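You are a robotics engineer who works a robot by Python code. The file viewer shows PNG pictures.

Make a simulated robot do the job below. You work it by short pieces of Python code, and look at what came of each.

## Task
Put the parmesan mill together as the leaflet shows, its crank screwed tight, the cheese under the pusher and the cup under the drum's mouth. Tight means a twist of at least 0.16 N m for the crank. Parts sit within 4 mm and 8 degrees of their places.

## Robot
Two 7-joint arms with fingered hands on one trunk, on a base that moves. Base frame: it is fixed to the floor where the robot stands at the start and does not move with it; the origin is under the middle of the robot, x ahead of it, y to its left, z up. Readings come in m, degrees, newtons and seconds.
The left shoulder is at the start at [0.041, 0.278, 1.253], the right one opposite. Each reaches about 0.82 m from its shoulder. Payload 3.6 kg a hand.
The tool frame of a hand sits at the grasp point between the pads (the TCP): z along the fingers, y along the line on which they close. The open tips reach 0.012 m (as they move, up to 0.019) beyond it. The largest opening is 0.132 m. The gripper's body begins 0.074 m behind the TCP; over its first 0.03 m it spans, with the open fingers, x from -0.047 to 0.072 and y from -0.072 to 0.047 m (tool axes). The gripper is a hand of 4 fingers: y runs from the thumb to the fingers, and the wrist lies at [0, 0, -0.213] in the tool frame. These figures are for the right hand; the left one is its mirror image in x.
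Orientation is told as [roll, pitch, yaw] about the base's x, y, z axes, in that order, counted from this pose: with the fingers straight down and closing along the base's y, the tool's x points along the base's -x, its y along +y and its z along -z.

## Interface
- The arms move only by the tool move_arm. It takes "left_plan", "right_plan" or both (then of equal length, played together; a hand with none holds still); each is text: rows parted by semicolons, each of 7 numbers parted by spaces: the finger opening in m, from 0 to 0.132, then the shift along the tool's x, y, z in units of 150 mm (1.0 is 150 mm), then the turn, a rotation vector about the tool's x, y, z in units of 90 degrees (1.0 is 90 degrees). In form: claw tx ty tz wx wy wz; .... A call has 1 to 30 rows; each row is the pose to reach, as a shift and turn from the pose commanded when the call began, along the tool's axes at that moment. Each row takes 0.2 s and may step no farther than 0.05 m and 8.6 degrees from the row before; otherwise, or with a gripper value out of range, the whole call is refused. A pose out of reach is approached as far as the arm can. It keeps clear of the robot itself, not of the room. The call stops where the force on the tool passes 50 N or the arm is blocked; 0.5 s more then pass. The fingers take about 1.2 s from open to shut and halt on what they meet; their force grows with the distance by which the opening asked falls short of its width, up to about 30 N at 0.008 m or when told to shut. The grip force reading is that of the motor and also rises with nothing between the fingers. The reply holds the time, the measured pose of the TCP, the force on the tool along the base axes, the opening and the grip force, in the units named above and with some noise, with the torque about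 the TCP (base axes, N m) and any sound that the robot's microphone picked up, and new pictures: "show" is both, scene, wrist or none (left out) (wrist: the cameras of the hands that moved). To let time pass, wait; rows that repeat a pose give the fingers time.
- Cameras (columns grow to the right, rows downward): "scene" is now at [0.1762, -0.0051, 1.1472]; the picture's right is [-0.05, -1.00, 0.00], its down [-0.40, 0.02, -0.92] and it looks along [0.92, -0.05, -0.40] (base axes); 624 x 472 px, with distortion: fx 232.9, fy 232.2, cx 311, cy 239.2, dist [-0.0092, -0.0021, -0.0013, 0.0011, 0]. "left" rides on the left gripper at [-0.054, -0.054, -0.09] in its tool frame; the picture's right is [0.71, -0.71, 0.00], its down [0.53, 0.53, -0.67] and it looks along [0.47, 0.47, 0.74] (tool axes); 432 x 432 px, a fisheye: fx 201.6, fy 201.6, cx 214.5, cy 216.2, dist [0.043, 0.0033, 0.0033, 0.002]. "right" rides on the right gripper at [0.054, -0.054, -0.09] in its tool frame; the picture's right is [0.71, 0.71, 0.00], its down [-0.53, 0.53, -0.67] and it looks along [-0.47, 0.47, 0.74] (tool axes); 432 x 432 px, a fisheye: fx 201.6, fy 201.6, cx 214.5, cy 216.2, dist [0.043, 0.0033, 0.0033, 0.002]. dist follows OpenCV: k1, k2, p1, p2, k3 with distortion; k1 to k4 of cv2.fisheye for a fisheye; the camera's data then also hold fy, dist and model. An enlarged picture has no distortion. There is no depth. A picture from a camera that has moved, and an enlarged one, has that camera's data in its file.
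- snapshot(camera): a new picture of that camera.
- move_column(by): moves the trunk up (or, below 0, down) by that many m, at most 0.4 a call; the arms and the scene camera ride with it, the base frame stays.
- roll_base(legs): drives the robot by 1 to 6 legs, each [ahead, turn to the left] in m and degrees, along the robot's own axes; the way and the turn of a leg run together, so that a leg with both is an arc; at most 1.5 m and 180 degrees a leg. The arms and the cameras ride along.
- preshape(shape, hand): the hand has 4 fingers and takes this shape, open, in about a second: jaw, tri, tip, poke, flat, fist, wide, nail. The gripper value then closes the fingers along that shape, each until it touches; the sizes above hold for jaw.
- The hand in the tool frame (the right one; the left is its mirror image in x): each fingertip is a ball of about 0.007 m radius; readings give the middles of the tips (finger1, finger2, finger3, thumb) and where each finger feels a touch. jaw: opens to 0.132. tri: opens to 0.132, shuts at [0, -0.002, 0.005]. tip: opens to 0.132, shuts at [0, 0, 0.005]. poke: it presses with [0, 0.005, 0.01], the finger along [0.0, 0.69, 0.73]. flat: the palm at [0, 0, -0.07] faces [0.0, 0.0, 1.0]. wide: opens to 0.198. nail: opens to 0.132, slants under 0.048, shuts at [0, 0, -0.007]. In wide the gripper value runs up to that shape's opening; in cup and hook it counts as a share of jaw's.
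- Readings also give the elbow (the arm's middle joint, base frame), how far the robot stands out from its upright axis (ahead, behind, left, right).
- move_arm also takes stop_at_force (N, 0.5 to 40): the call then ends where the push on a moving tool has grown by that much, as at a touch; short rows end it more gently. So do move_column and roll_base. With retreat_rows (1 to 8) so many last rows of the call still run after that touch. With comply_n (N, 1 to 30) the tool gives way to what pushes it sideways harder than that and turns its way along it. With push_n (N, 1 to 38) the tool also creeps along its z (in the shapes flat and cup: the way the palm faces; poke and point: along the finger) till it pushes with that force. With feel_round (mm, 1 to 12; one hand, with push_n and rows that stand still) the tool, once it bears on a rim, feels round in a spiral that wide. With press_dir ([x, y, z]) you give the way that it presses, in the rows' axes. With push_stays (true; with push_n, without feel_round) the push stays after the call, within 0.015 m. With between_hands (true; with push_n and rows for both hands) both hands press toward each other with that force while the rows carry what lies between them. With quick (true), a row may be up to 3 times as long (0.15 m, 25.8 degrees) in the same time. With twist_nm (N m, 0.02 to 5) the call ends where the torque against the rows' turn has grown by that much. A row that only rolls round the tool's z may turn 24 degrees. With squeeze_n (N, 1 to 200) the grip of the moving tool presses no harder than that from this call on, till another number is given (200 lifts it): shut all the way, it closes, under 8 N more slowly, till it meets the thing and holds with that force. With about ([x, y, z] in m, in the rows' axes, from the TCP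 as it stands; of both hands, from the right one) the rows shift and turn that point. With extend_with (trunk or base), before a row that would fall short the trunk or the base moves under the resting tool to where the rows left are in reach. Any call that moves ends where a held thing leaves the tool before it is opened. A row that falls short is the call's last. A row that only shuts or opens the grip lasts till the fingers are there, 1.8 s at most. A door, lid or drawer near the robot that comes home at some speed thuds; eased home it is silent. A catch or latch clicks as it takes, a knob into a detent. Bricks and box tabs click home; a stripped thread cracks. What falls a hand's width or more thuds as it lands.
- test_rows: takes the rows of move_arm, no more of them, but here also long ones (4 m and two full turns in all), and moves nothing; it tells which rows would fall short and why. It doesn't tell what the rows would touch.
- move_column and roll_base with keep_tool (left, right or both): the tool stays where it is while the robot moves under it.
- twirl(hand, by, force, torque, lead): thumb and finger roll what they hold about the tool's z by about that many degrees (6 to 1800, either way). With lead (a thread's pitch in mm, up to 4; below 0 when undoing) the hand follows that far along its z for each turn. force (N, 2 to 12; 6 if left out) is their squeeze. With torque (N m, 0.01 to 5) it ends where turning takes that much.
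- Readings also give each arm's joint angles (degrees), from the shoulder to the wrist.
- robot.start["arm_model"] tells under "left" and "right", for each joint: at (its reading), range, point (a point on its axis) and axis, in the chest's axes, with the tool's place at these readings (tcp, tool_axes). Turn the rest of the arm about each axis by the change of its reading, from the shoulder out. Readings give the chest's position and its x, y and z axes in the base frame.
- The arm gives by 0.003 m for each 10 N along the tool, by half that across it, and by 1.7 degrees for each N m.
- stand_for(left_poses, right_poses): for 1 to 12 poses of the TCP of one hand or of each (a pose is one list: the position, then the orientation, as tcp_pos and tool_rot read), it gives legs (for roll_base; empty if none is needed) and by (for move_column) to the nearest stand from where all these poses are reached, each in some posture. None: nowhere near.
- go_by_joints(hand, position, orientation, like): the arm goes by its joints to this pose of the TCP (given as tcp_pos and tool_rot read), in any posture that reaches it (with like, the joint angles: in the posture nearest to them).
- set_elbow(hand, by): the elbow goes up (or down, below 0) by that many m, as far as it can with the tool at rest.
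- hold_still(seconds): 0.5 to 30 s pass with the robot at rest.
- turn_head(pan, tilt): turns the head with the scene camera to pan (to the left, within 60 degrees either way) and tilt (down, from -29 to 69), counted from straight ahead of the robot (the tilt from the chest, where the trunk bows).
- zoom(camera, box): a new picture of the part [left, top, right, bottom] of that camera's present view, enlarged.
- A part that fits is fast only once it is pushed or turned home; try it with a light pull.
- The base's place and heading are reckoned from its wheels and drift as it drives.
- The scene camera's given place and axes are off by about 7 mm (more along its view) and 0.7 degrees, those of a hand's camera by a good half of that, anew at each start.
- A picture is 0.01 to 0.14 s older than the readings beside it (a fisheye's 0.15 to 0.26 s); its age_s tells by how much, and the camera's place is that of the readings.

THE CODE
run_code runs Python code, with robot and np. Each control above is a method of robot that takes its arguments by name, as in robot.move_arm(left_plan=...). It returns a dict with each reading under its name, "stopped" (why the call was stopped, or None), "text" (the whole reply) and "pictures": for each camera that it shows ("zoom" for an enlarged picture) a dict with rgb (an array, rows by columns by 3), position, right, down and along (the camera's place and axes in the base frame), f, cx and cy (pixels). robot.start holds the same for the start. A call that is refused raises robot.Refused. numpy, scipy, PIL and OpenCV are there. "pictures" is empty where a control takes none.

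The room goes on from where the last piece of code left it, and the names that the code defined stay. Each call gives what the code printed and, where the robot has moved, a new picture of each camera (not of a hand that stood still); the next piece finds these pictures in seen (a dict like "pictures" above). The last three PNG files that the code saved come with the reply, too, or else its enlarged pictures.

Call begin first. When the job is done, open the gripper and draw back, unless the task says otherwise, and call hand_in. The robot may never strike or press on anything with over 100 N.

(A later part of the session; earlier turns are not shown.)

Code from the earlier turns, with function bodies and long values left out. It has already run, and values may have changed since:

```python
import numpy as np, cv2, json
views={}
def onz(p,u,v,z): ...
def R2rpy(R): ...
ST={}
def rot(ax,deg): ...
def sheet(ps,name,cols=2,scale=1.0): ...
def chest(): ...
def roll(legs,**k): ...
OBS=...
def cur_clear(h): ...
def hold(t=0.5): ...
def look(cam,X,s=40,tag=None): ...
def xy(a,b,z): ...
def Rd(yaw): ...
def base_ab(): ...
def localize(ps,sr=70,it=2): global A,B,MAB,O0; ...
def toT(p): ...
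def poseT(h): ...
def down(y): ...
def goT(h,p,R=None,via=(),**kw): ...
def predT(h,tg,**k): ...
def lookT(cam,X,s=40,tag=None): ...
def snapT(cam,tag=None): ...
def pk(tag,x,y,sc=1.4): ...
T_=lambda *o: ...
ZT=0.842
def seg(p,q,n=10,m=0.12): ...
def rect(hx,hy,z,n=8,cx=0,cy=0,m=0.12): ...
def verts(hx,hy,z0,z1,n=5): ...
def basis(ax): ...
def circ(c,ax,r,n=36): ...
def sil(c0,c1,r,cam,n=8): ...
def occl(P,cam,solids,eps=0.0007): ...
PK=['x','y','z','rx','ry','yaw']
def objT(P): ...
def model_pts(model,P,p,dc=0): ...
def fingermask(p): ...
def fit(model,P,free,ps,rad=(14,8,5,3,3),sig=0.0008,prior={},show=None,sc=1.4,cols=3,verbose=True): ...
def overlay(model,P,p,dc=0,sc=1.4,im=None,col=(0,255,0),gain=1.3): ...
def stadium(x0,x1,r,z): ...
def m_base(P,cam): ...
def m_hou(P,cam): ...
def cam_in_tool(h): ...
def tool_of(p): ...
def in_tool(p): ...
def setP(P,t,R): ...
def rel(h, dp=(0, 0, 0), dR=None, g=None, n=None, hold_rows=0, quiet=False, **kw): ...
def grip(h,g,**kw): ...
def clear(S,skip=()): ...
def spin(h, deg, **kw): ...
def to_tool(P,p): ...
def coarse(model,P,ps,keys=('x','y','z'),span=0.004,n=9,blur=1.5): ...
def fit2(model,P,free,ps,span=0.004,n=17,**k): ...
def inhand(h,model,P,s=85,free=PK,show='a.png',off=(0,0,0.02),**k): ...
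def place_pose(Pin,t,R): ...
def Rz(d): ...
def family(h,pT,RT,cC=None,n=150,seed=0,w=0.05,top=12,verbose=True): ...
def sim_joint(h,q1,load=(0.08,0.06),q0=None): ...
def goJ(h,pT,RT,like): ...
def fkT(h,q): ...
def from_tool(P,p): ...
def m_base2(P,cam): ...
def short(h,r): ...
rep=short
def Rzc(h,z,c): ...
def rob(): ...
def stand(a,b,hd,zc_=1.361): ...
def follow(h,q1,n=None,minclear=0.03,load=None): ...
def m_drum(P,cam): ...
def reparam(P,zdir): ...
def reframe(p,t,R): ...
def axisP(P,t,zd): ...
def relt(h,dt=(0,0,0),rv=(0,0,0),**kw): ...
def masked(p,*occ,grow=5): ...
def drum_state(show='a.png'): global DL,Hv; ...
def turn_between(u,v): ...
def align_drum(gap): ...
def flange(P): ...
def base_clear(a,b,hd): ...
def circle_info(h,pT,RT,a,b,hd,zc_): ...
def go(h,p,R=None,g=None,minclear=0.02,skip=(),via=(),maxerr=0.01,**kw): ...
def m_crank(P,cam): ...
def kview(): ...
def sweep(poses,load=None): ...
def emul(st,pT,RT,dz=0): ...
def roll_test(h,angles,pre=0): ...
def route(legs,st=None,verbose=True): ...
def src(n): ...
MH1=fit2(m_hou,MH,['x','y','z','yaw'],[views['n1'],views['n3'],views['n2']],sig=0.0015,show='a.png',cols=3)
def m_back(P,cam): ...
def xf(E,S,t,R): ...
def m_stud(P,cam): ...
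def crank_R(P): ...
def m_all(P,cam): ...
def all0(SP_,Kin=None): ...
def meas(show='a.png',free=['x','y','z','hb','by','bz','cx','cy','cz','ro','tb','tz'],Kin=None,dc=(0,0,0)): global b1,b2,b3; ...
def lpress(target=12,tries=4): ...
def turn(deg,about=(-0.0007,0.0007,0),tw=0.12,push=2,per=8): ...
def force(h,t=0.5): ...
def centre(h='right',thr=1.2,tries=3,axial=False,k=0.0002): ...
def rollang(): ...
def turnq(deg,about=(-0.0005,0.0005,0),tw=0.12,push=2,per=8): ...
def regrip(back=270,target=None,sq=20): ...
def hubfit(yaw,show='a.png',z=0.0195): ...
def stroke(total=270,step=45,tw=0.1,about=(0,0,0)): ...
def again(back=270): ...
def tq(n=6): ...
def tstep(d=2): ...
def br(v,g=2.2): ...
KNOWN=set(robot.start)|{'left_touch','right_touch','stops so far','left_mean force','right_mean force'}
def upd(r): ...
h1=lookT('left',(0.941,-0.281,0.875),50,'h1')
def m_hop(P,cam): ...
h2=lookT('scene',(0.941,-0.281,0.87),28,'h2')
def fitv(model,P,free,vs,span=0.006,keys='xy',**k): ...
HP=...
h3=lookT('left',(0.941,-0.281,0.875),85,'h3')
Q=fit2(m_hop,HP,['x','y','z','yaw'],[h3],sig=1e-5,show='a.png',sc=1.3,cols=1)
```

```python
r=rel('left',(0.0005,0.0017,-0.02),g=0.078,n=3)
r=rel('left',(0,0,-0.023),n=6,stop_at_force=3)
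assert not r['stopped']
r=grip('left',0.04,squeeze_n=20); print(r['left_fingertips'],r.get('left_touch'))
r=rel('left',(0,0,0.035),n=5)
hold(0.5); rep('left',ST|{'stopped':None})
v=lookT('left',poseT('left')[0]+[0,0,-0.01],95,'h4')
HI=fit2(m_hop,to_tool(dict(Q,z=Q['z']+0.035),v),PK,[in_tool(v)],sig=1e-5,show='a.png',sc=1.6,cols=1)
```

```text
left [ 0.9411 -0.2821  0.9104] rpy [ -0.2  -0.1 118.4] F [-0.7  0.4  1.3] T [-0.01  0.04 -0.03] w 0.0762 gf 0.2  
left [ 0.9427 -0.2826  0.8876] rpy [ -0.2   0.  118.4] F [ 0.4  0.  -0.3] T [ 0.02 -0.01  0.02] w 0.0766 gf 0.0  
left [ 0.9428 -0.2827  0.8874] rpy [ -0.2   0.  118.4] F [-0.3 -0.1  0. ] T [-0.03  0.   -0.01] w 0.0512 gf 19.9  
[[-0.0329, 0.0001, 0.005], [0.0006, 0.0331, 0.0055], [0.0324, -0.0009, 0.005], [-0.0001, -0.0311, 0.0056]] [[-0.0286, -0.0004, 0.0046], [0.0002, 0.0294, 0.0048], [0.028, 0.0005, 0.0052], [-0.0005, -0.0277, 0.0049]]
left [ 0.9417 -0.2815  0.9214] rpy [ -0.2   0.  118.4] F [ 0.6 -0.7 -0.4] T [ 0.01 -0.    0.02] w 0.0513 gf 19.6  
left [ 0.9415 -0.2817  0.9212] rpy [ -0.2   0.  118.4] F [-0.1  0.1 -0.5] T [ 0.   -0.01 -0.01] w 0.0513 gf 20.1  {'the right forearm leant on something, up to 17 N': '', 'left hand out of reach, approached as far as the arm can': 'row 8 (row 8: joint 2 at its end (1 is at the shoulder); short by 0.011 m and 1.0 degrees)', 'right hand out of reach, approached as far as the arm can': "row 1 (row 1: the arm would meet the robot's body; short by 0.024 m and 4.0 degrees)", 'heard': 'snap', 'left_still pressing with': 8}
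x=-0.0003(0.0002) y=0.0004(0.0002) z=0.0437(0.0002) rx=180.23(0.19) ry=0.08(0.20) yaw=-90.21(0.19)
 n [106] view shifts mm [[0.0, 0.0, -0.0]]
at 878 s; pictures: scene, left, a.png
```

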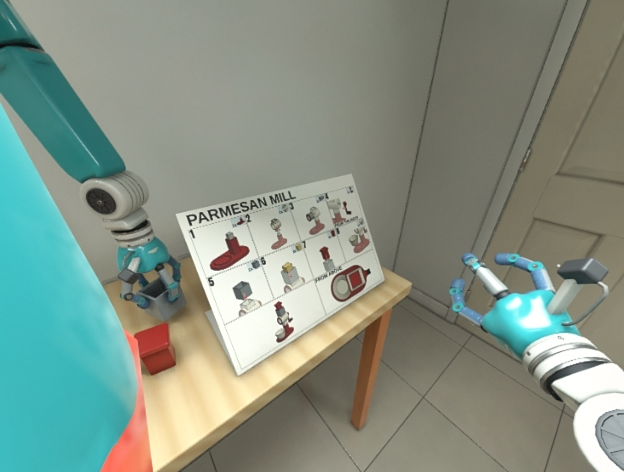

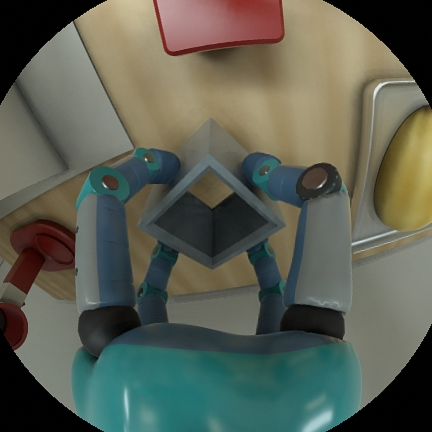

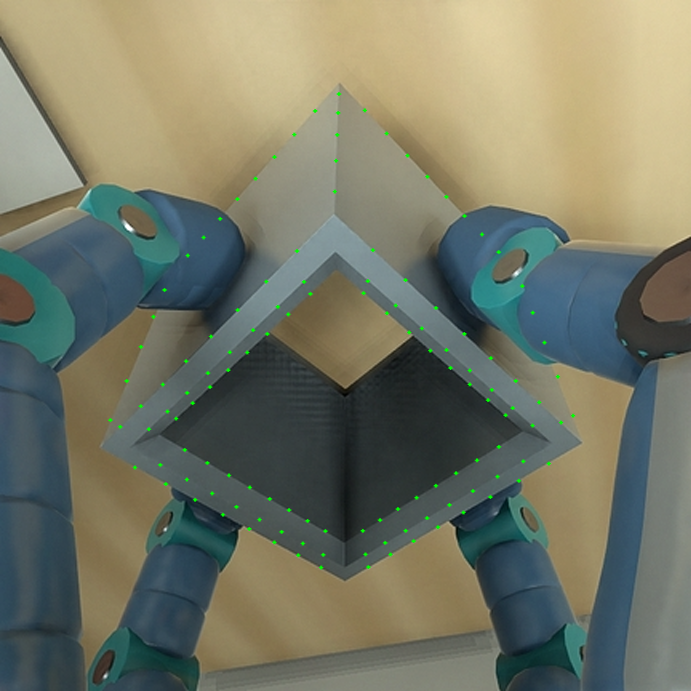

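```python
for k in list(ST):
    if k not in KNOWN: ST.pop(k)
OBS['hopper']=([5,5,0],[5.1,5.1,0.1])
goT('left',(0.80,-0.35,1.11),down(90),via=[((0.93,-0.345,1.0),down(105))])
goT('left',(0.594,-0.338,1.125),down(90),step=0.03)
hold(0.5)
v=lookT('left',(0.60,-0.335,1.03),100,'h5')
sheet([v],'a.png',1,1.6)
```

```text
left at [ 0.8013 -0.3526  1.1117] err 0.0033 rot err 0.3 F [ 0.4  0.1 -0.6] w 0.0513 q [ 62. 115. -93. 103. 106. -60.  -6.] elbow [ 1.05 -0.29  1.46] [(0.095, 'leaf', 'knuckle'), (0.132, 'wall', 'wrist')]  
left at [ 0.5922 -0.3363  1.1259] err 0.0027 rot err 0.4 F [-0.1  0.8 -0.3] w 0.0513 q [ 75.  80. -91.  61. 108. -75.  -8.] elbow [ 0.87 -0.27  1.41] [(0.073, 'mill', 'finger'), (0.083, 'leaf', 'finger')]
at 882 s; pictures: scene, left, a.png
```

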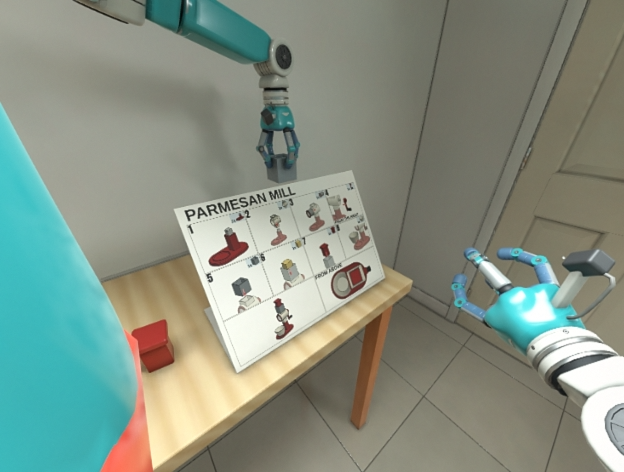

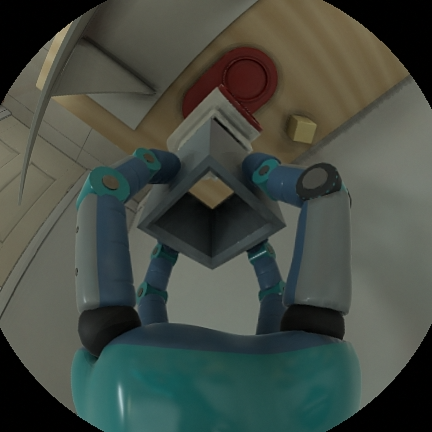

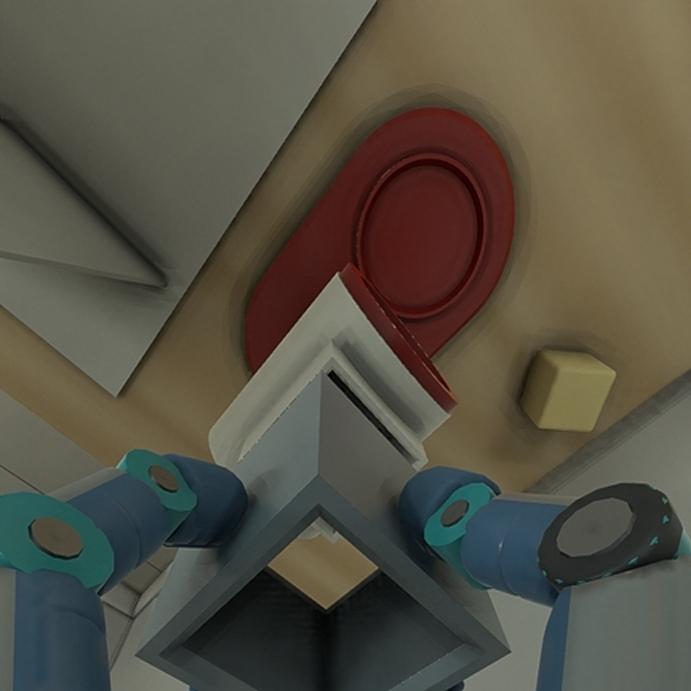

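```python
def m_hopS(P,cam):
    E,S=m_hop(P,cam); return E,[('box',(-P['wx']/2,-P['wy']/2,0),(P['wx']/2,P['wy']/2,P['H']))]
def houfit(v,Pin,model=m_hopS,P0=None,free=['x','y','z','yaw'],show='a.png',**k):
    vm=masked(v,(model,from_tool(Pin,v)))
    return fit2(m_hou,P0 or MH1,free,[vm],sig=1e-5,show=show,sc=1.6,cols=1,**k)
Q1=houfit(v,HI,show='b.png')
r=rel('left',(-0.022,-0.022,0),n=3); hold(0.5)
v=lookT('left',(0.60,-0.335,1.02),70,'h6')
Q2=houfit(v,HI)
```

```text
x=0.5920(0.0002) y=-0.3378(0.0003) z=0.9264(0.0016) yaw=0.35(0.31)
 n [102] view shifts mm [[-0.0, -0.0, -0.0]]
left [ 0.5706 -0.3586  1.1267] rpy [ 0.4  0.  90.3] F [-0.3  0.3  0.3] T [ 0.    0.01 -0.03] w 0.0512 gf 20.2  
x=0.5917(0.0001) y=-0.3386(0.0001) z=0.9265(0.0005) yaw=0.36(0.19)
 n [115] view shifts mm [[0.0, 0.0, -0.0]]
at 885 s; pictures: scene, left, b.png, a.png
```

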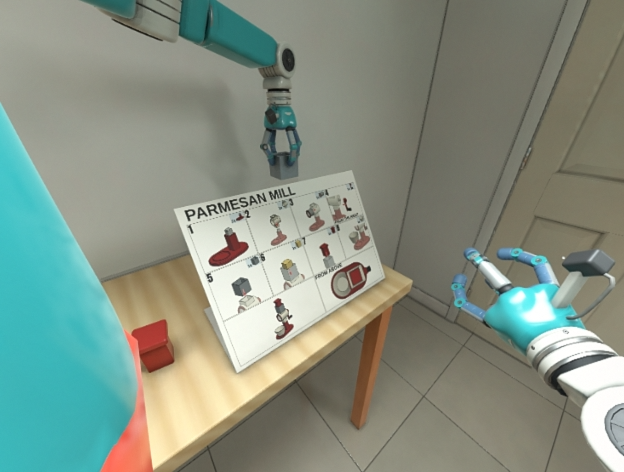

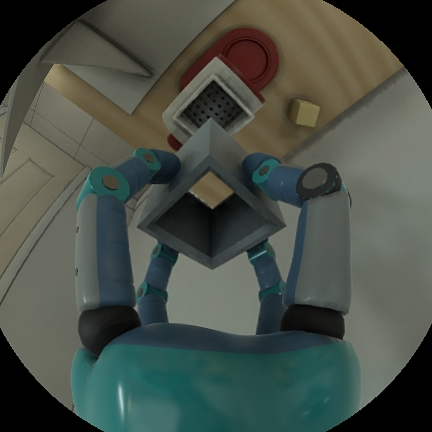

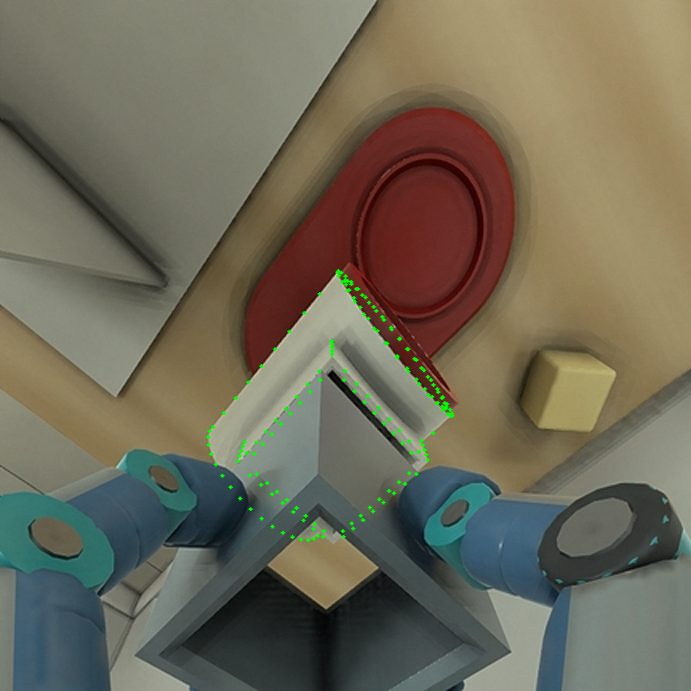

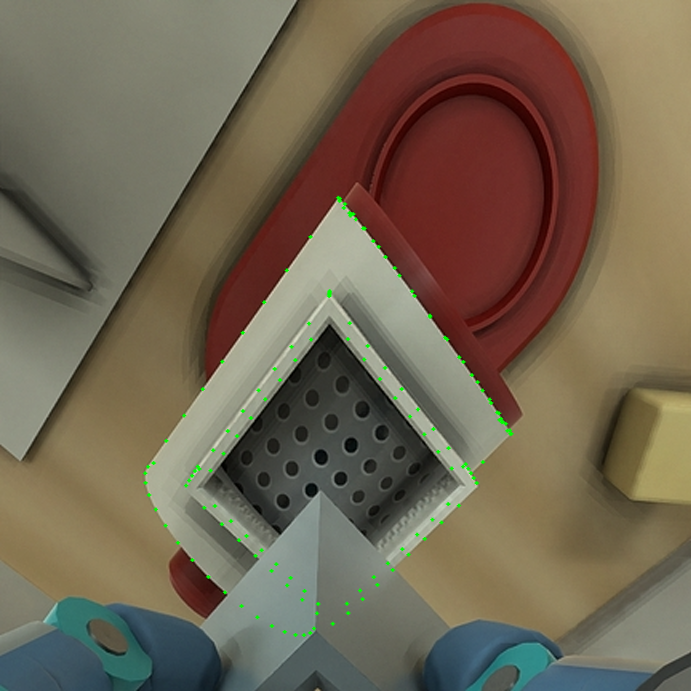

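```python
MH2=dict(Q2); MH2['x']=0.5918; MH2['y']=-0.3383
def hop_target(MHx,dz):
    return place_pose(HI,[MHx['x'],MHx['y'],MHx['z']+MHx['H']+dz],Rz(MHx['yaw']))
p,R=hop_target(MH2,0.007); print(p,R2rpy(R))
goT('left',p+[0,0,0.015],R,minclear=0.0); goT('left',p,R,minclear=0.0)
def hopcheck(show='a.png',free=['x','y']):
    hold(0.5)
    v=lookT('left',(0.60,-0.335,1.03),75,'h7')
    Hw=fit2(m_hop,from_tool(HI,v),['x','y','z','yaw'],[v],sig=1e-5,show=None,span=0.001,n=5)
    vm=masked(v,(m_hopS,Hw)); Q=fit2(m_hou,MH2,free,[vm],sig=1e-5,show=None,span=0.003)
    im=overlay(m_hou,Q,v,0,1.8); im=overlay(m_hop,Hw,v,0,1.8,im=im,col=(255,255,0)); sheet([im],show,1)
    d=objT(Q)[0]+[0,0,Q['H']]-objT(Hw)[0]; print('neck top - hopper bottom mm',(d*1e3).round(1),'dyaw %.1f'%(Q['yaw']-Hw['yaw']),'tilt',round(Hw['rx'],1),round(Hw['ry'],1)); return d
d=hopcheck()
```

```text
[ 0.5922 -0.3384  1.0904] [ 0.0827  0.2277 90.1486]
left at [ 0.5935 -0.3378  1.1057] err 0.0014 rot err 0.1 F [0.  0.1 0.1] w 0.0512 q [ 73.  78. -91.  59. 109. -73.  -9.] elbow [ 0.87 -0.27  1.39] [(0.053, 'mill', 'finger'), (0.079, 'leaf', 'knuckle')]  
left at [ 0.5918 -0.3394  1.0904] err 0.0011 rot err 0.1 F [ 0.1  0.3 -0.4] w 0.0512 q [ 71.  77. -91.  58. 109. -72.  -9.] elbow [ 0.86 -0.27  1.38] [(0.038, 'mill', 'finger'), (0.068, 'stud', 'finger')]  
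x=0.5908(0.0002) y=-0.3392(0.0002) z=1.0470(0.0006) yaw=0.32(0.15)
 n [67] view shifts mm [[-0.0, -0.0, -0.0]]
x=0.5915(0.0001) y=-0.3389(0.0001)
 n [70] view shifts mm [[0.0, 0.0, 0.0]]
neck top - hopper bottom mm [ 0.7  0.3 -7.3] dyaw 0.0 tilt 0.1 0.0
at 887 s; pictures: scene, left, a.png
```

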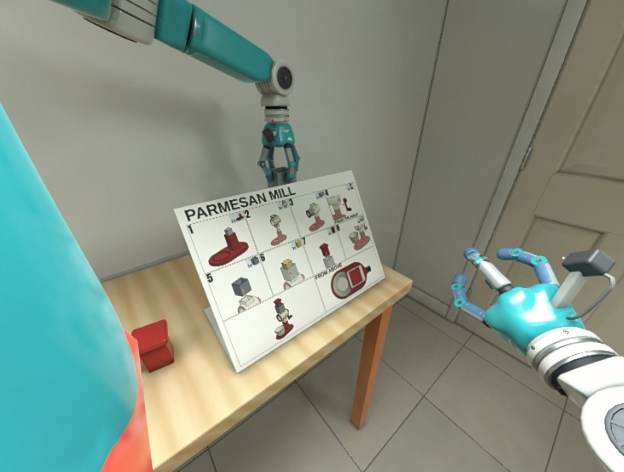

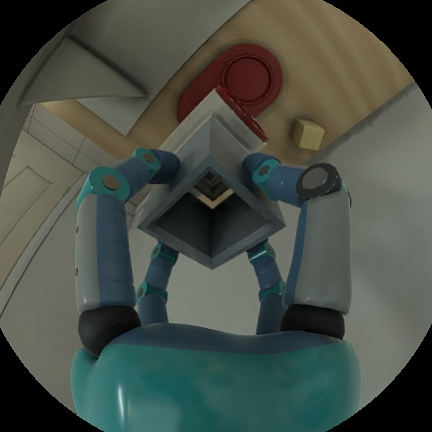

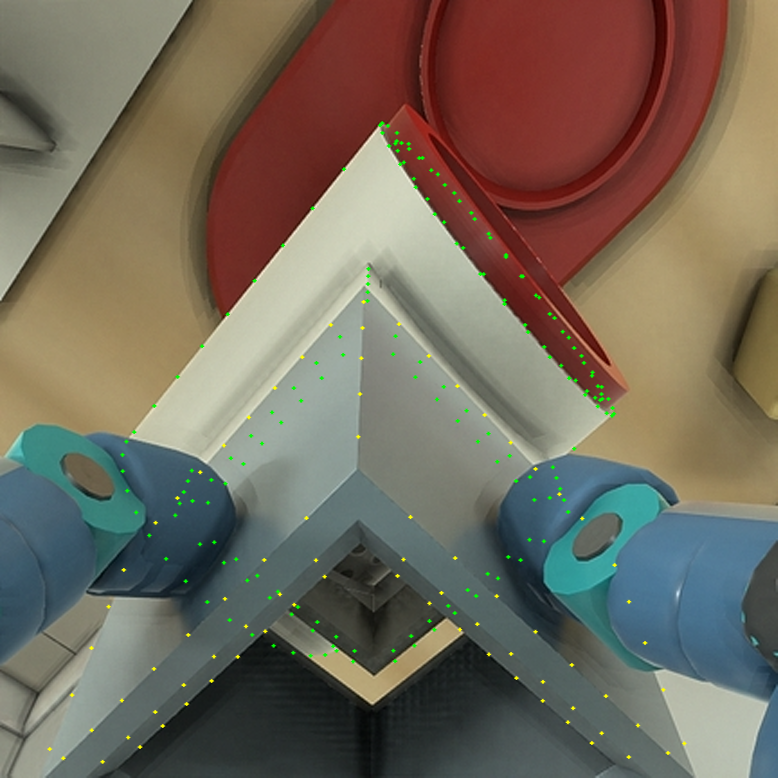

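```python
z0=poseT('left')[0][2]
r=rel('left',(0.0006,0.0003,-0.003),n=2)
r=rel('left',(0,0,-0.02),n=20,stop_at_force=4)
print('down mm',round((z0-poseT('left')[0][2])*1e3,1))
d=hopcheck()
print(force('left'))
```

```text
left [ 0.5917 -0.3402  1.0876] rpy [ 0.1  0.1 90.1] F [-0.  -0.3 -0.4] T [ 0.02  0.01 -0.01] w 0.0512 gf 19.9  
   EXTRA {'heard': 'snap'}
left [ 0.593  -0.3391  1.0754] rpy [ 0.1  0.1 90.1] F [3.2 0.4 1.8] T [ 0.03 -0.06  0.  ] w 0.0513 gf 19.8 stopped in row 16 (left hand): the force on the tool changed by as much as was asked; the  {'heard': 'snap'}
down mm 15.1
x=0.5919(0.0001) y=-0.3387(0.0001) z=1.0318(0.0002) yaw=0.33(0.15)
 n [67] view shifts mm [[-0.0, -0.0, -0.0]]
x=0.5921(0.0001) y=-0.3386(0.0002)
 n [59] view shifts mm [[0.0, 0.0, 0.0]]
neck top - hopper bottom mm [0.1 0.1 7.9] dyaw 0.0 tilt 0.1 -0.1
(array([ 2.9359, -0.0186,  2.05  ]), array([ 0.0239, -0.0439, -0.02  ]))
at 892 s; pictures: scene, left, a.png
```

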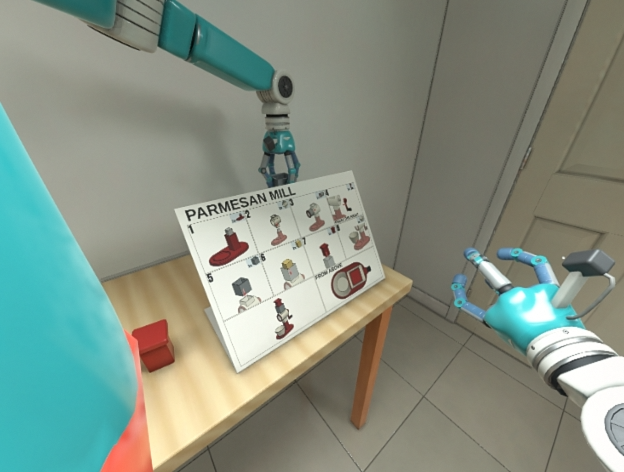

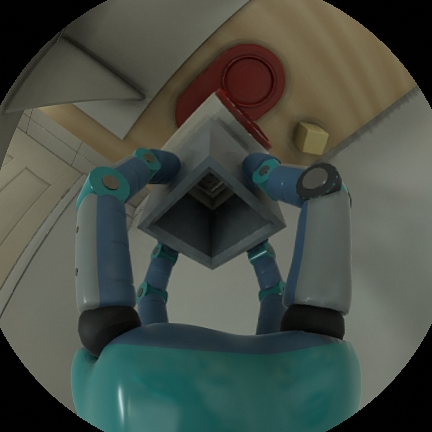

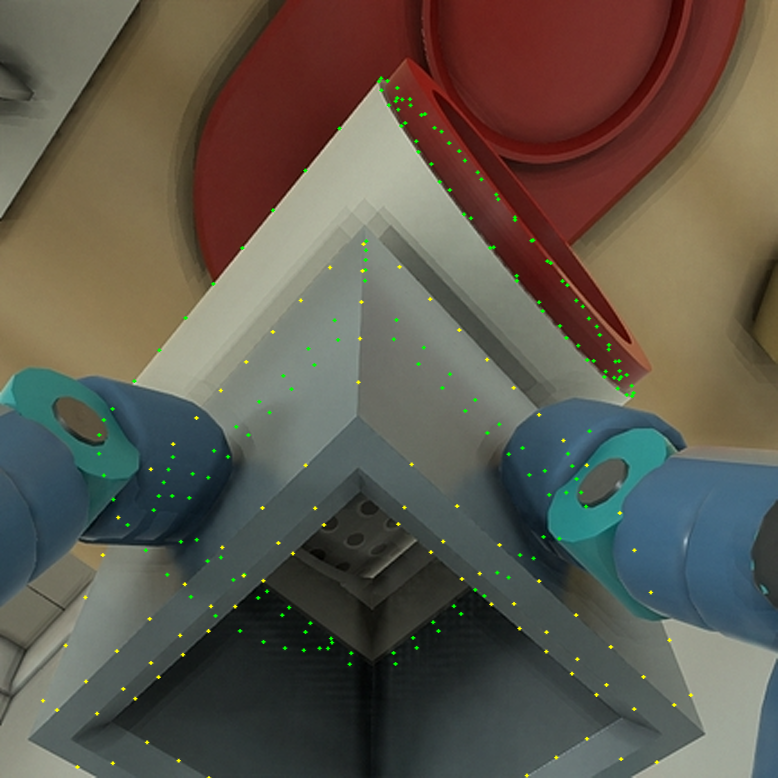

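```python
def lcentre(thr=1.2,tries=4,k=0.00018):
    for i in range(tries):
        F,T=force('left')
        if np.hypot(F[0],F[1])<thr: break
        rel('left',np.clip([F[0]*k,F[1]*k,0],-0.001,0.001),n=1,hold_rows=1,quiet=True)
    print('left',poseT('left')[0],F.round(1),T.round(2)); return F
lcentre()
for dz in (-0.001,-0.001,0.002,0.001,0.0008):
    rel('left',(0,0,dz),n=2,hold_rows=1,quiet=True); F=lcentre(thr=2.0,tries=2)
    if F[2]<-2.5: break
```

```text
left [ 0.5932 -0.3391  1.0752] [ 0.3 -0.2  2.5] [0. 0. 0.]
left [ 0.5932 -0.3392  1.0751] [0.2 0.7 3.5] [ 0.02 -0.1   0.01]
left [ 0.5932 -0.3392  1.075 ] [0.2 1.  5.5] [ 0.04 -0.04  0.01]
left [ 0.5932 -0.3392  1.0751] [0.1 1.1 2.9] [0.03 0.03 0.02]
left [ 0.5932 -0.3391  1.0752] [-0.   2.3 -0.5] [ 0.05 -0.    0.01]
left [ 0.5932 -0.3392  1.0753] [ 0.3  1.  -0.3] [ 0.04 -0.03  0.01]
at 909 s; pictures: scene
```

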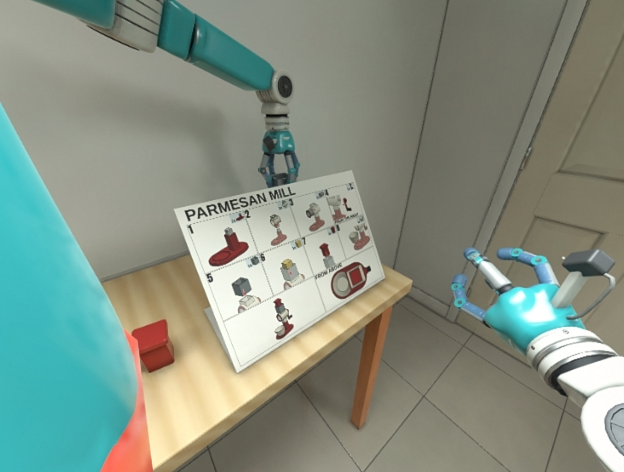

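```python
rel('left',(0,0,0.0015),n=2,hold_rows=1,quiet=True); F=lcentre(thr=2.0,tries=1)
rel('left',(0,0,-0.003),n=3,hold_rows=1,quiet=True); F=lcentre(thr=1.5,tries=2)
r=grip('left',0.08)
r=rel('left',(0,0,0.05),n=5)
hold(0.5)
v=lookT('left',(0.595,-0.338,1.05),85,'h8')
Hw=dict(HP,x=0.592,y=-0.3387,z=1.0318,yaw=0.3)
Hw=fit2(m_hop,Hw,PK,[v],sig=1e-5,show=None,span=0.002,n=9)
Q=fit2(m_hou,MH2,['x','y','z'],[masked(v,(m_hopS,Hw))],sig=1e-5,show=None,span=0.003)
im=overlay(m_hou,Q,v,0,1.6); im=overlay(m_hop,Hw,v,0,1.6,im=im,col=(255,255,0)); sheet([im],'a.png',1)
```

```text
left [ 0.5931 -0.3392  1.0756] [ 2.   1.6 -4.2] [ 0.03 -0.03  0.05]
left [ 0.5931 -0.3392  1.0751] [ 0.6 -1.7  1.9] [-0.01  0.   -0.02]
left [ 0.5929 -0.3392  1.0743] rpy [ 0.1  0.1 90.1] F [-0.1  0.4  1.2] T [ 0.02  0.   -0.02] w 0.0788 gf 0.1  
left [ 0.5918 -0.3396  1.1235] rpy [ 0.2  0.1 90.1] F [-0.  -0.3 -0.1] T [-0.01 -0.03 -0.03] w 0.0793 gf 0.0  
x=0.5918(0.0002) y=-0.3385(0.0002) z=1.0305(0.0003) rx=-0.17(0.24) ry=-0.15(0.24) yaw=0.36(0.20)
 n [123] view shifts mm [[-0.0, -0.0, -0.0]]
x=0.5918(0.0002) y=-0.3380(0.0002) z=0.9259(0.0011)
 n [71] view shifts mm [[-0.0, -0.0, 0.0]]
at 919 s; pictures: scene, left, a.png
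```

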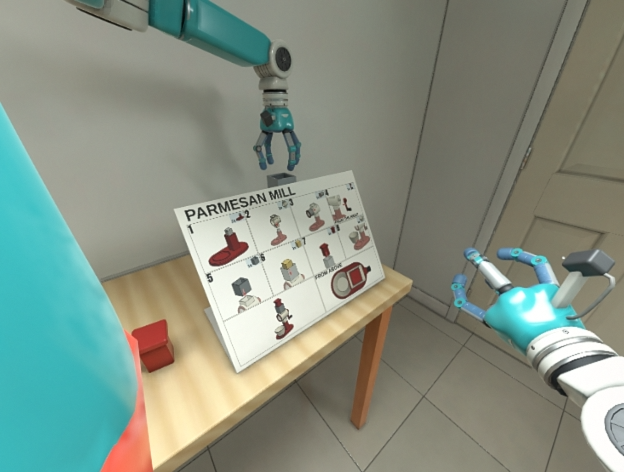

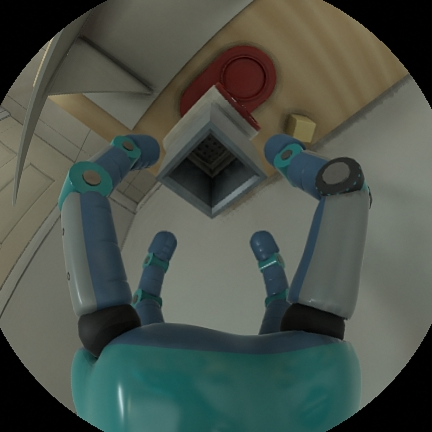

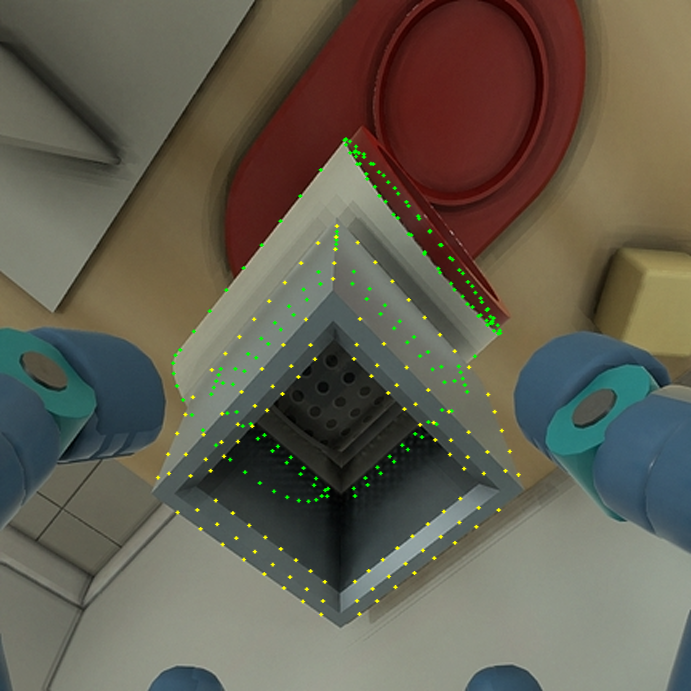

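```python
HW=dict(Hw)
OBS['mill']=([0.547,-0.374,0.92],[0.64,-0.302,1.03]); OBS['tower']=([0.562,-0.368,1.0],[0.622,-0.309,1.089]); OBS['plate']=([0.535,-0.393,0.83],[0.72,-0.284,0.86])
goT('left',(0.595,-0.338,1.15),down(90),minclear=0.005)
goT('left',(0.70,-0.40,1.10),down(90),via=[((0.66,-0.38,1.15),down(90))])
hold(0.5)
c4=lookT('left',(0.695,-0.47,0.86),30,'c4')
def m_box(P,cam):
    a,b,H,c=P['wx']/2,P['wy']/2,P['H'],P['c']
    # chamfer-free silhouette edges of a rounded box: edges pulled in by c
    E=[seg((s*(a-c),-b,H-c),(s*(a-c),b,H-c),8,0.2) for s in(1,-1)]+[seg((-a,s*(b-c),H-c),(a,s*(b-c),H-c),8,0.2) for s in(1,-1)]
    E+=[seg((s*(a-c),-b,c),(s*(a-c),b,c),8,0.2) for s in(1,-1)]+[seg((-a,s*(b-c),c),(a,s*(b-c),c),8,0.2) for s in(1,-1)]
    E+=[seg((sx*(a-c),sy*(b-c),0),(sx*(a-c),sy*(b-c),H),6,0.2) for sx in(1,-1) for sy in(1,-1)]
    return E,[('box',(-a+c,-b+c,c),(a-c,b-c,H-c))]
for t in('c1','c2','c3'): print(t,views[t]['position'].round(3))
sheet([views[t] for t in('c1','c2','c3','c4')],'a.png',2,1.4)
```

```text
left at [ 0.5961 -0.3379  1.1514] err 0.0018 rot err 0.2 F [ 0.7 -0.1 -1. ] w 0.0793 q [ 76.  81. -87.  61. 107. -80.  -8.] elbow [ 0.88 -0.27  1.41] [(0.052, 'tower', 'finger'), (0.081, 'leaf', 'finger')]  
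left at [ 0.7026 -0.4004  1.0985] err 0.0030 rot err 0.2 F [ 0.1  0.  -0.8] w 0.0793 q [ 66.  96. -92.  73. 111. -67. -16.] elbow [ 0.95 -0.3   1.42] [(0.039, 'tower', 'finger'), (0.064, 'mill', 'finger')]  
c1 [ 0.566 -0.366  1.137]
c2 [ 0.912 -0.409  1.146]
c3 [ 0.547 -0.383  1.238]
at 921 s; pictures: scene, left, a.png
```

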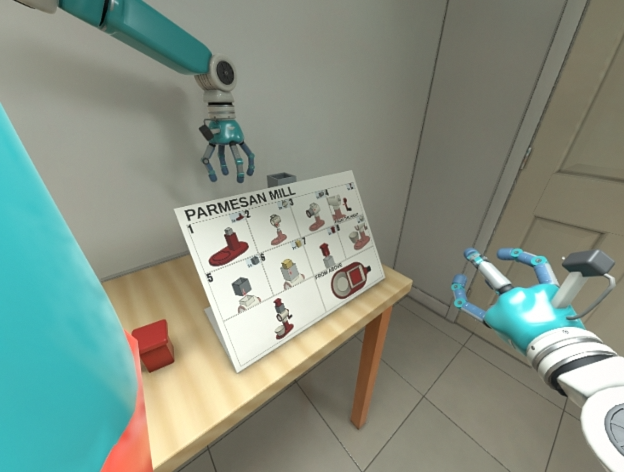

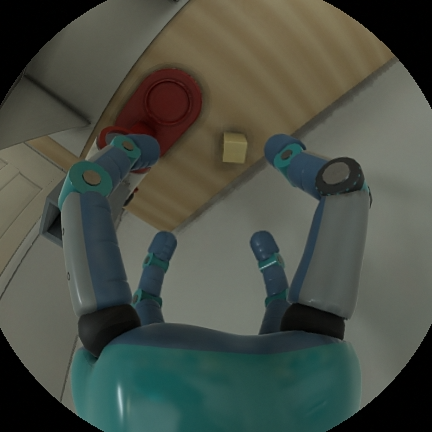

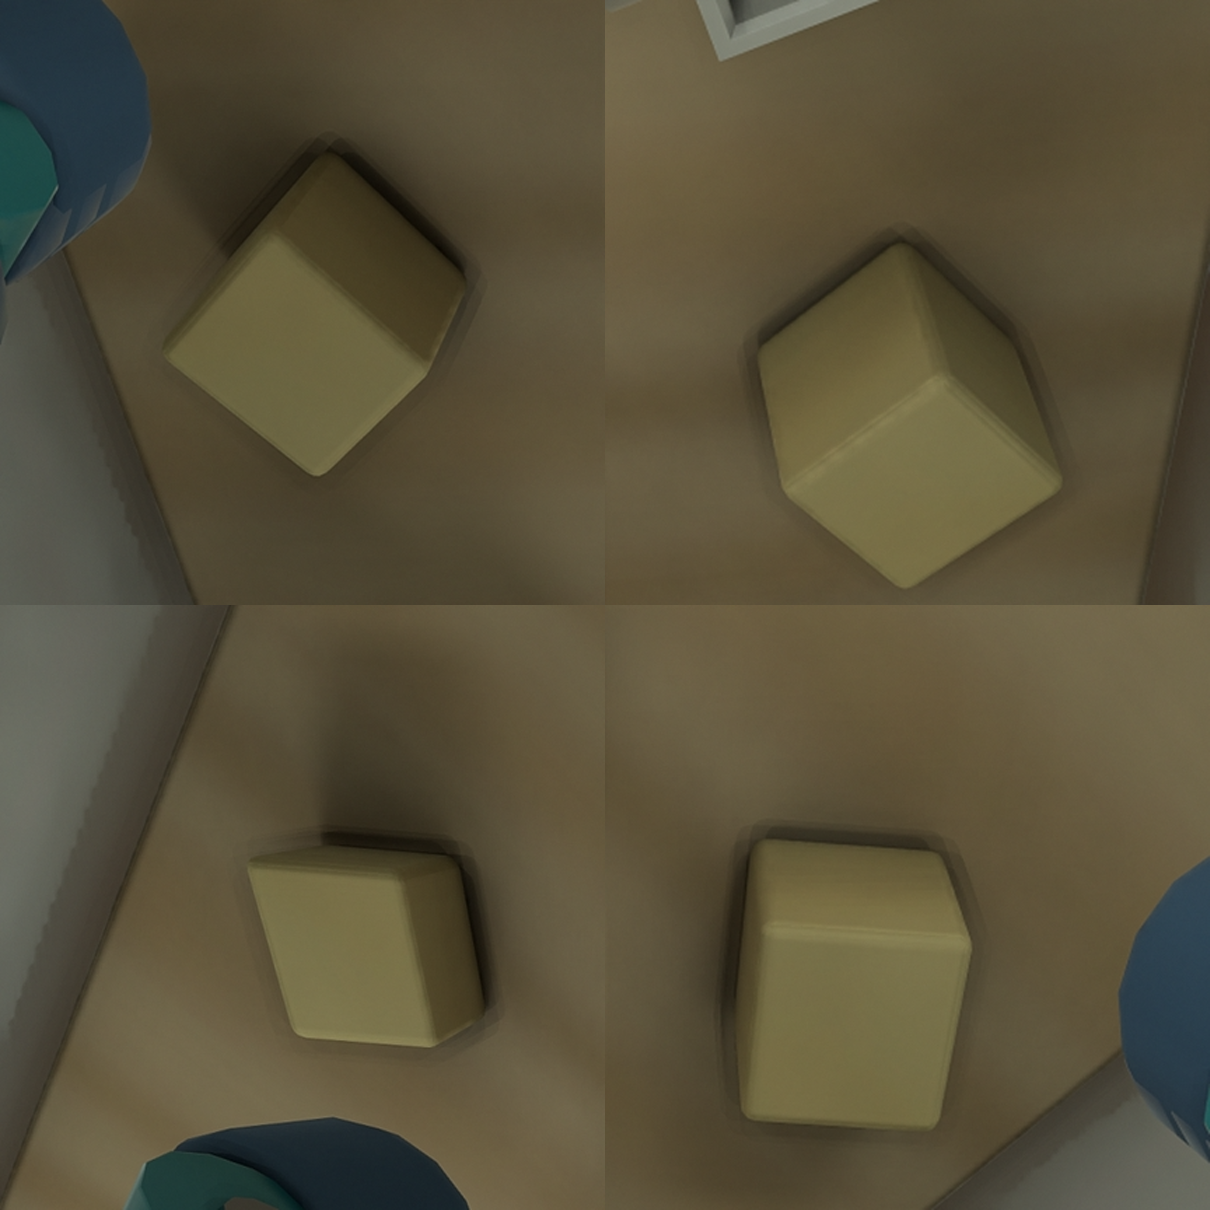

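```python
for t,pts in (('c4',[(765,925),(968,937),(940,1128),(745,1117)]),('c1',[(270,232),(432,368),(318,474),(165,354)])):
    print(t,[onz(*pk(t,x,y),0.882).round(4) for x,y in pts])
print('bottom',[onz(*pk('c4',x,y),ZT).round(4) for x,y in [(757,840),(941,852)]])
```

```text
c4 [array([ 0.6836, -0.4429,  0.882 ]), array([ 0.7073, -0.4699,  0.882 ]), array([ 0.6805, -0.4949,  0.882 ]), array([ 0.6559, -0.4667,  0.882 ])]
c1 [array([ 0.6602, -0.4666,  0.882 ]), array([ 0.687 , -0.4419,  0.882 ]), array([ 0.7103, -0.4702,  0.882 ]), array([ 0.6837, -0.4936,  0.882 ])]
bottom [array([ 0.6844, -0.4424,  0.842 ]), array([ 0.7078, -0.4694,  0.842 ])]
at 921 s; pictures: none, as the robot has not moved
```

```python
CH=dict(x=0.6825,y=-0.4685,z=ZT,yaw=42.,rx=0.,ry=0.,wx=0.038,wy=0.038,H=0.04,c=0.0006)
CH=fitv(m_box,CH,['x','y','yaw','wx','wy','H'],[views[t] for t in('c4','c1','c2','c3')],sig=0.0015,show='a.png',sc=1.3,cols=2)
hold(0.5)
```

```text
view offset mm [-0.9  0.8  0. ]
  view offset mm [ 3.6 -0.3  0. ]
  view offset mm [-2.9 -1.9  0. ]
  view offset mm [5.8 2.3 0. ]
x=0.6824(0.0008) y=-0.4680(0.0008) yaw=40.79(0.21) wx=0.0379(0.0001) wy=0.0378(0.0001) H=0.0420(0.0005)
 n [54, 44, 50, 41] view shifts mm [[-0.5, -0.2, 0.0], [1.0, -0.3, -0.2], [-1.0, 0.3, 1.0], [0.5, 0.2, 0.5]]
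at 922 s; pictures: scene, a.png
```

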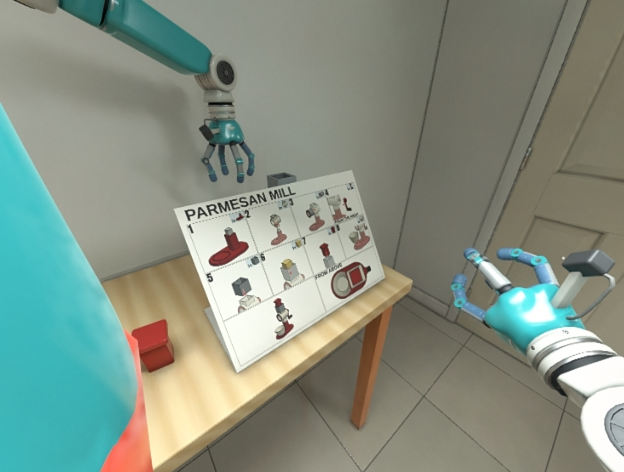

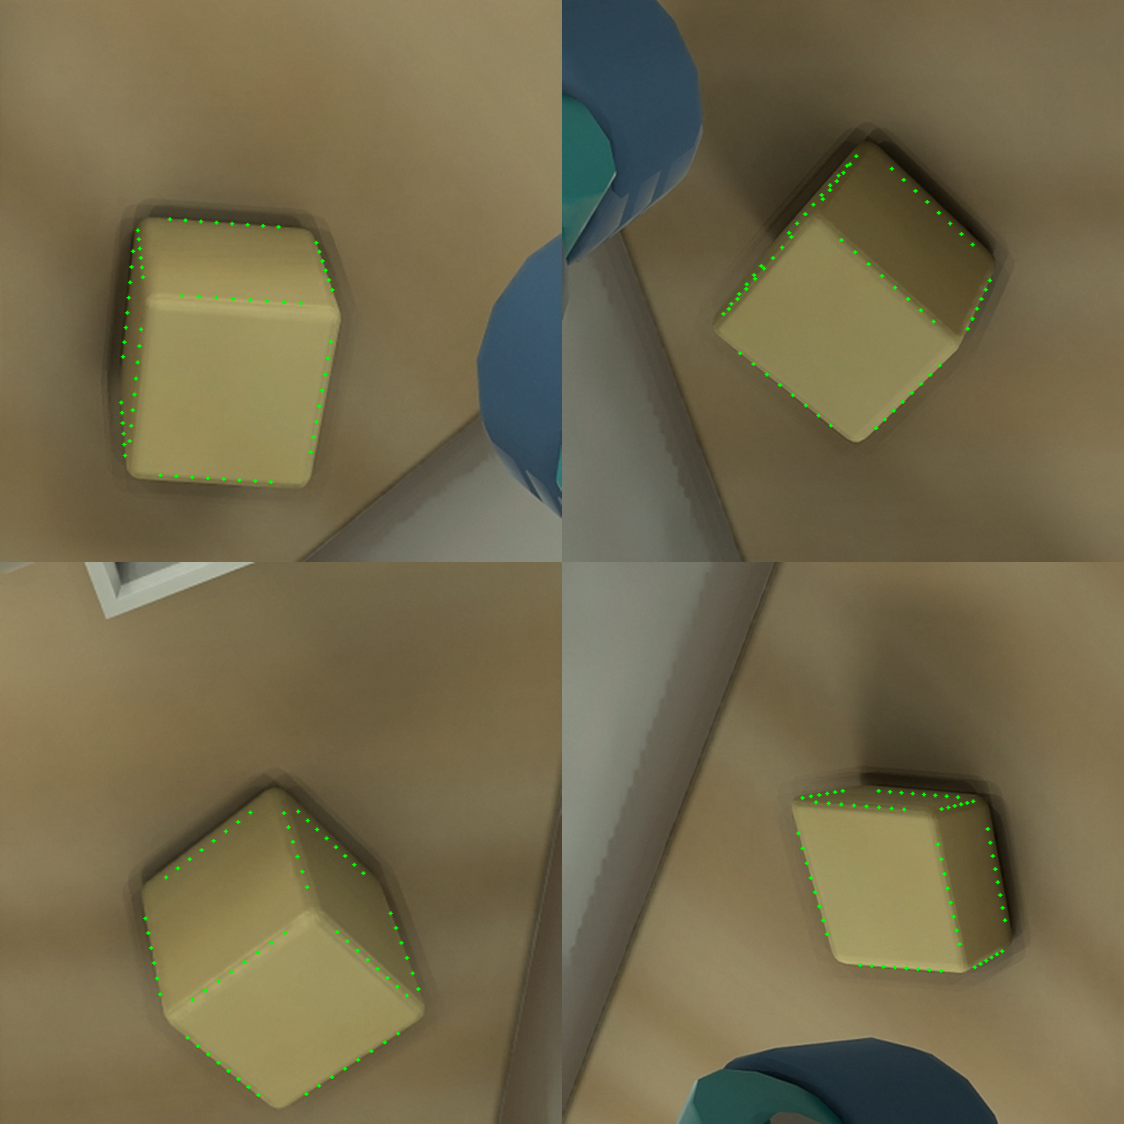

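```python
CH['H']=0.043
for st in [(0.90,0.274,182,1.31),(0.93,0.275,182,1.31)]:
  for y in (40.8,130.8):
    print(st,y); family('left',(0.682,-0.468,0.882),down(y),cC=stand(*st),w=0.06,top=3,n=80)
  print('mill'); family('left',(0.592,-0.338,1.16),down(90),cC=stand(*st),w=0.06,top=3,n=80)
print(poseT('right')[0],cur_clear('right'))
```

```text
(0.9, 0.274, 182, 1.31) 40.8
margin 59 [ 22.  88. -73.  61. -58.  45.  94.] elbow [ 0.839 -0.318  1.286] [(0.015, 'wall', 'fore'), (0.026, 'table', 'finger')]
margin 59 [ 14.  87. -61.  61. -65.  48.  96.] elbow [ 0.85  -0.318  1.277] [(0.015, 'wall', 'fore'), (0.026, 'table', 'finger')]
margin 58 [  5.  84. -43.  60. -75.  54.  98.] elbow [ 0.867 -0.317  1.259] [(0.015, 'wall', 'fore'), (0.026, 'table', 'finger')]
(0.9, 0.274, 182, 1.31) 130.8
margin 54 [ -2.  78. -25.  60.  93. -61.  10.] elbow [ 0.883 -0.313  1.234] [(0.015, 'wall', 'fore'), (0.024, 'mill', 'cam')]
margin 52 [ 11.  86. -55.  61. 112. -50.   7.] elbow [ 0.856 -0.318  1.271] [(0.015, 'wall', 'fore'), (0.024, 'mill', 'cam')]
margin 45 [ 19.  88. -69.  61. 119. -46.   5.] elbow [ 0.843 -0.318  1.283] [(0.015, 'wall', 'fore'), (0.024, 'mill', 'cam')]
mill
margin 36 [ 79. 111. -89.  98. 107. -79.  -1.] elbow [ 0.876 -0.305  1.419] [(0.057, 'tower', 'finger'), (0.092, 'leaf', 'finger')]
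margin 36 [ 61. 111. -71.  98. 108. -79.  -1.] elbow [ 0.875 -0.304  1.42 ] [(0.057, 'tower', 'finger'), (0.092, 'leaf', 'finger')]
margin 35 [ 35. 112. -45.  97. 110. -78.  -1.] elbow [ 0.875 -0.303  1.421] [(0.057, 'tower', 'finger'), (0.092, 'leaf', 'finger')]
(0.93, 0.275, 182, 1.31) 40.8
margin 53 [ 34.  85. -88.  55. -52.  46.  91.] elbow [ 0.837 -0.311  1.282] [(0.015, 'wall', 'fore'), (0.026, 'table', 'finger')]
margin 53 [ 17.  82. -57.  55. -70.  54.  97.] elbow [ 0.864 -0.312  1.257] [(0.015, 'wall', 'fore'), (0.026, 'table', 'finger')]
margin 52 [  8.  78. -35.  54. -84.  61.  99.] elbow [ 0.881 -0.309  1.233] [(0.015, 'wall', 'fore'), (0.026, 'table', 'finger')]
(0.93, 0.275, 182, 1.31) 130.8
margin 53 [ 16.  82. -54.  55. 108. -55.   7.] elbow [ 0.867 -0.312  1.254] [(0.015, 'wall', 'fore'), (0.024, 'mill', 'cam')]
margin 49 [  4.  73. -22.  54.  86. -66.   9.] elbow [ 0.889 -0.304  1.214] [(0.015, 'wall', 'fore'), (0.024, 'mill', 'cam')]
margin 46 [ 25.  84. -71.  55. 118. -50.   5.] elbow [ 0.852 -0.312  1.269] [(0.015, 'wall', 'fore'), (0.024, 'mill', 'cam')]
mill
margin 36 [ 100.  106. -111.   92.  107.  -78.   -2.] elbow [ 0.875 -0.301  1.422] [(0.057, 'tower', 'finger'), (0.092, 'leaf', 'finger')]
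margin 35 [ 82. 106. -91.  92. 107. -80.  -1.] elbow [ 0.876 -0.304  1.415] [(0.057, 'tower', 'finger'), (0.092, 'leaf', 'finger')]
margin 34 [ 67. 106. -75.  92. 107. -81.  -1.] elbow [ 0.877 -0.306  1.409] [(0.057, 'tower', 'finger'), (0.092, 'leaf', 'finger')]
[0.5544 0.1454 1.0402] [(0.209, 'table', 'finger'), (0.244, 'leaf', 'finger'), (0.253, 'gus', 'finger')]
at 922 s; pictures: none, as the robot has not moved
```

```python
goT('left',(0.86,-0.40,1.12),down(60),g=0.06)
legs=[[0.14,0]]; sweep(route(legs))
r=roll(legs)
r=upd(robot.move_column(by=-0.045)); print(chest()[0],poseT('left')[0],cur_clear('left'))
r=upd(robot.turn_head(pan=58,tilt=35))
localize([look('scene',xy(0.67,-0.13,0.97),130)])
Rch=rot(np.array([1.,0,0]),-7)@down(40.8); print(Rch[:,2])
goT('left',(0.682,-0.46,0.945),Rch,via=[((0.70,-0.44,1.03),Rch)])
hold(0.5)
v=lookT('left',(0.682,-0.468,0.865),60,'c5')
Q=fit2(m_box,CH,['x','y','yaw'],[v],sig=1e-5,show='a.png',sc=1.3,cols=1)
```

```text
left at [ 0.8587 -0.4005  1.1207] err 0.0015 rot err 0.4 F [-0.2 -0.5  0.1] w 0.0599 q [ 58. 122. -94.  99. 114. -58. -51.] elbow [ 1.08 -0.28  1.48] [(0.084, 'wall', 'fore'), (0.144, 'leaf', 'knuckle')]  
ends [   0.913    0.274 -178.   ]
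sweep [(0.065, 'tower', 'l finger'), (0.079, 'wall', 'l wrist'), (0.091, 'mill', 'l finger'), (0.144, 'leaf', 'l knuckle')] base 0.242
t=925.0 stopped=None
  stops so far: 1
base (0.919, 0.279, -177.9)
[0.6627 0.6414 1.3053] [ 0.7214 -0.4051  1.0752] [(0.057, 'tower', 'knuckle'), (0.058, 'mill', 'finger'), (0.077, 'wall', 'wrist')]
localize n 82 shift mm [ 0.4 -0.1] deg 0.02 res 0.10
localize n 81 shift mm [-0.1  0.2] deg 0.03 res 0.12
base (0.919, 0.279, -177.9)
[ 0.     -0.1219 -0.9925]
left at [ 0.6821 -0.4584  0.9435] err 0.0022 rot err 0.4 F [-0.1  0.4  0.2] w 0.06 q [ 33. 100. -82.  79. 109. -43. -69.] elbow [ 0.86 -0.31  1.35] [(0.036, 'mill', 'wrist'), (0.039, 'wall', 'knuckle')]  
x=0.6829(0.0001) y=-0.4678(0.0001) yaw=40.47(0.36)
 n [60] view shifts mm [[0.0, -0.0, -0.0]]
at 929 s; pictures: scene, right, left, a.png
```

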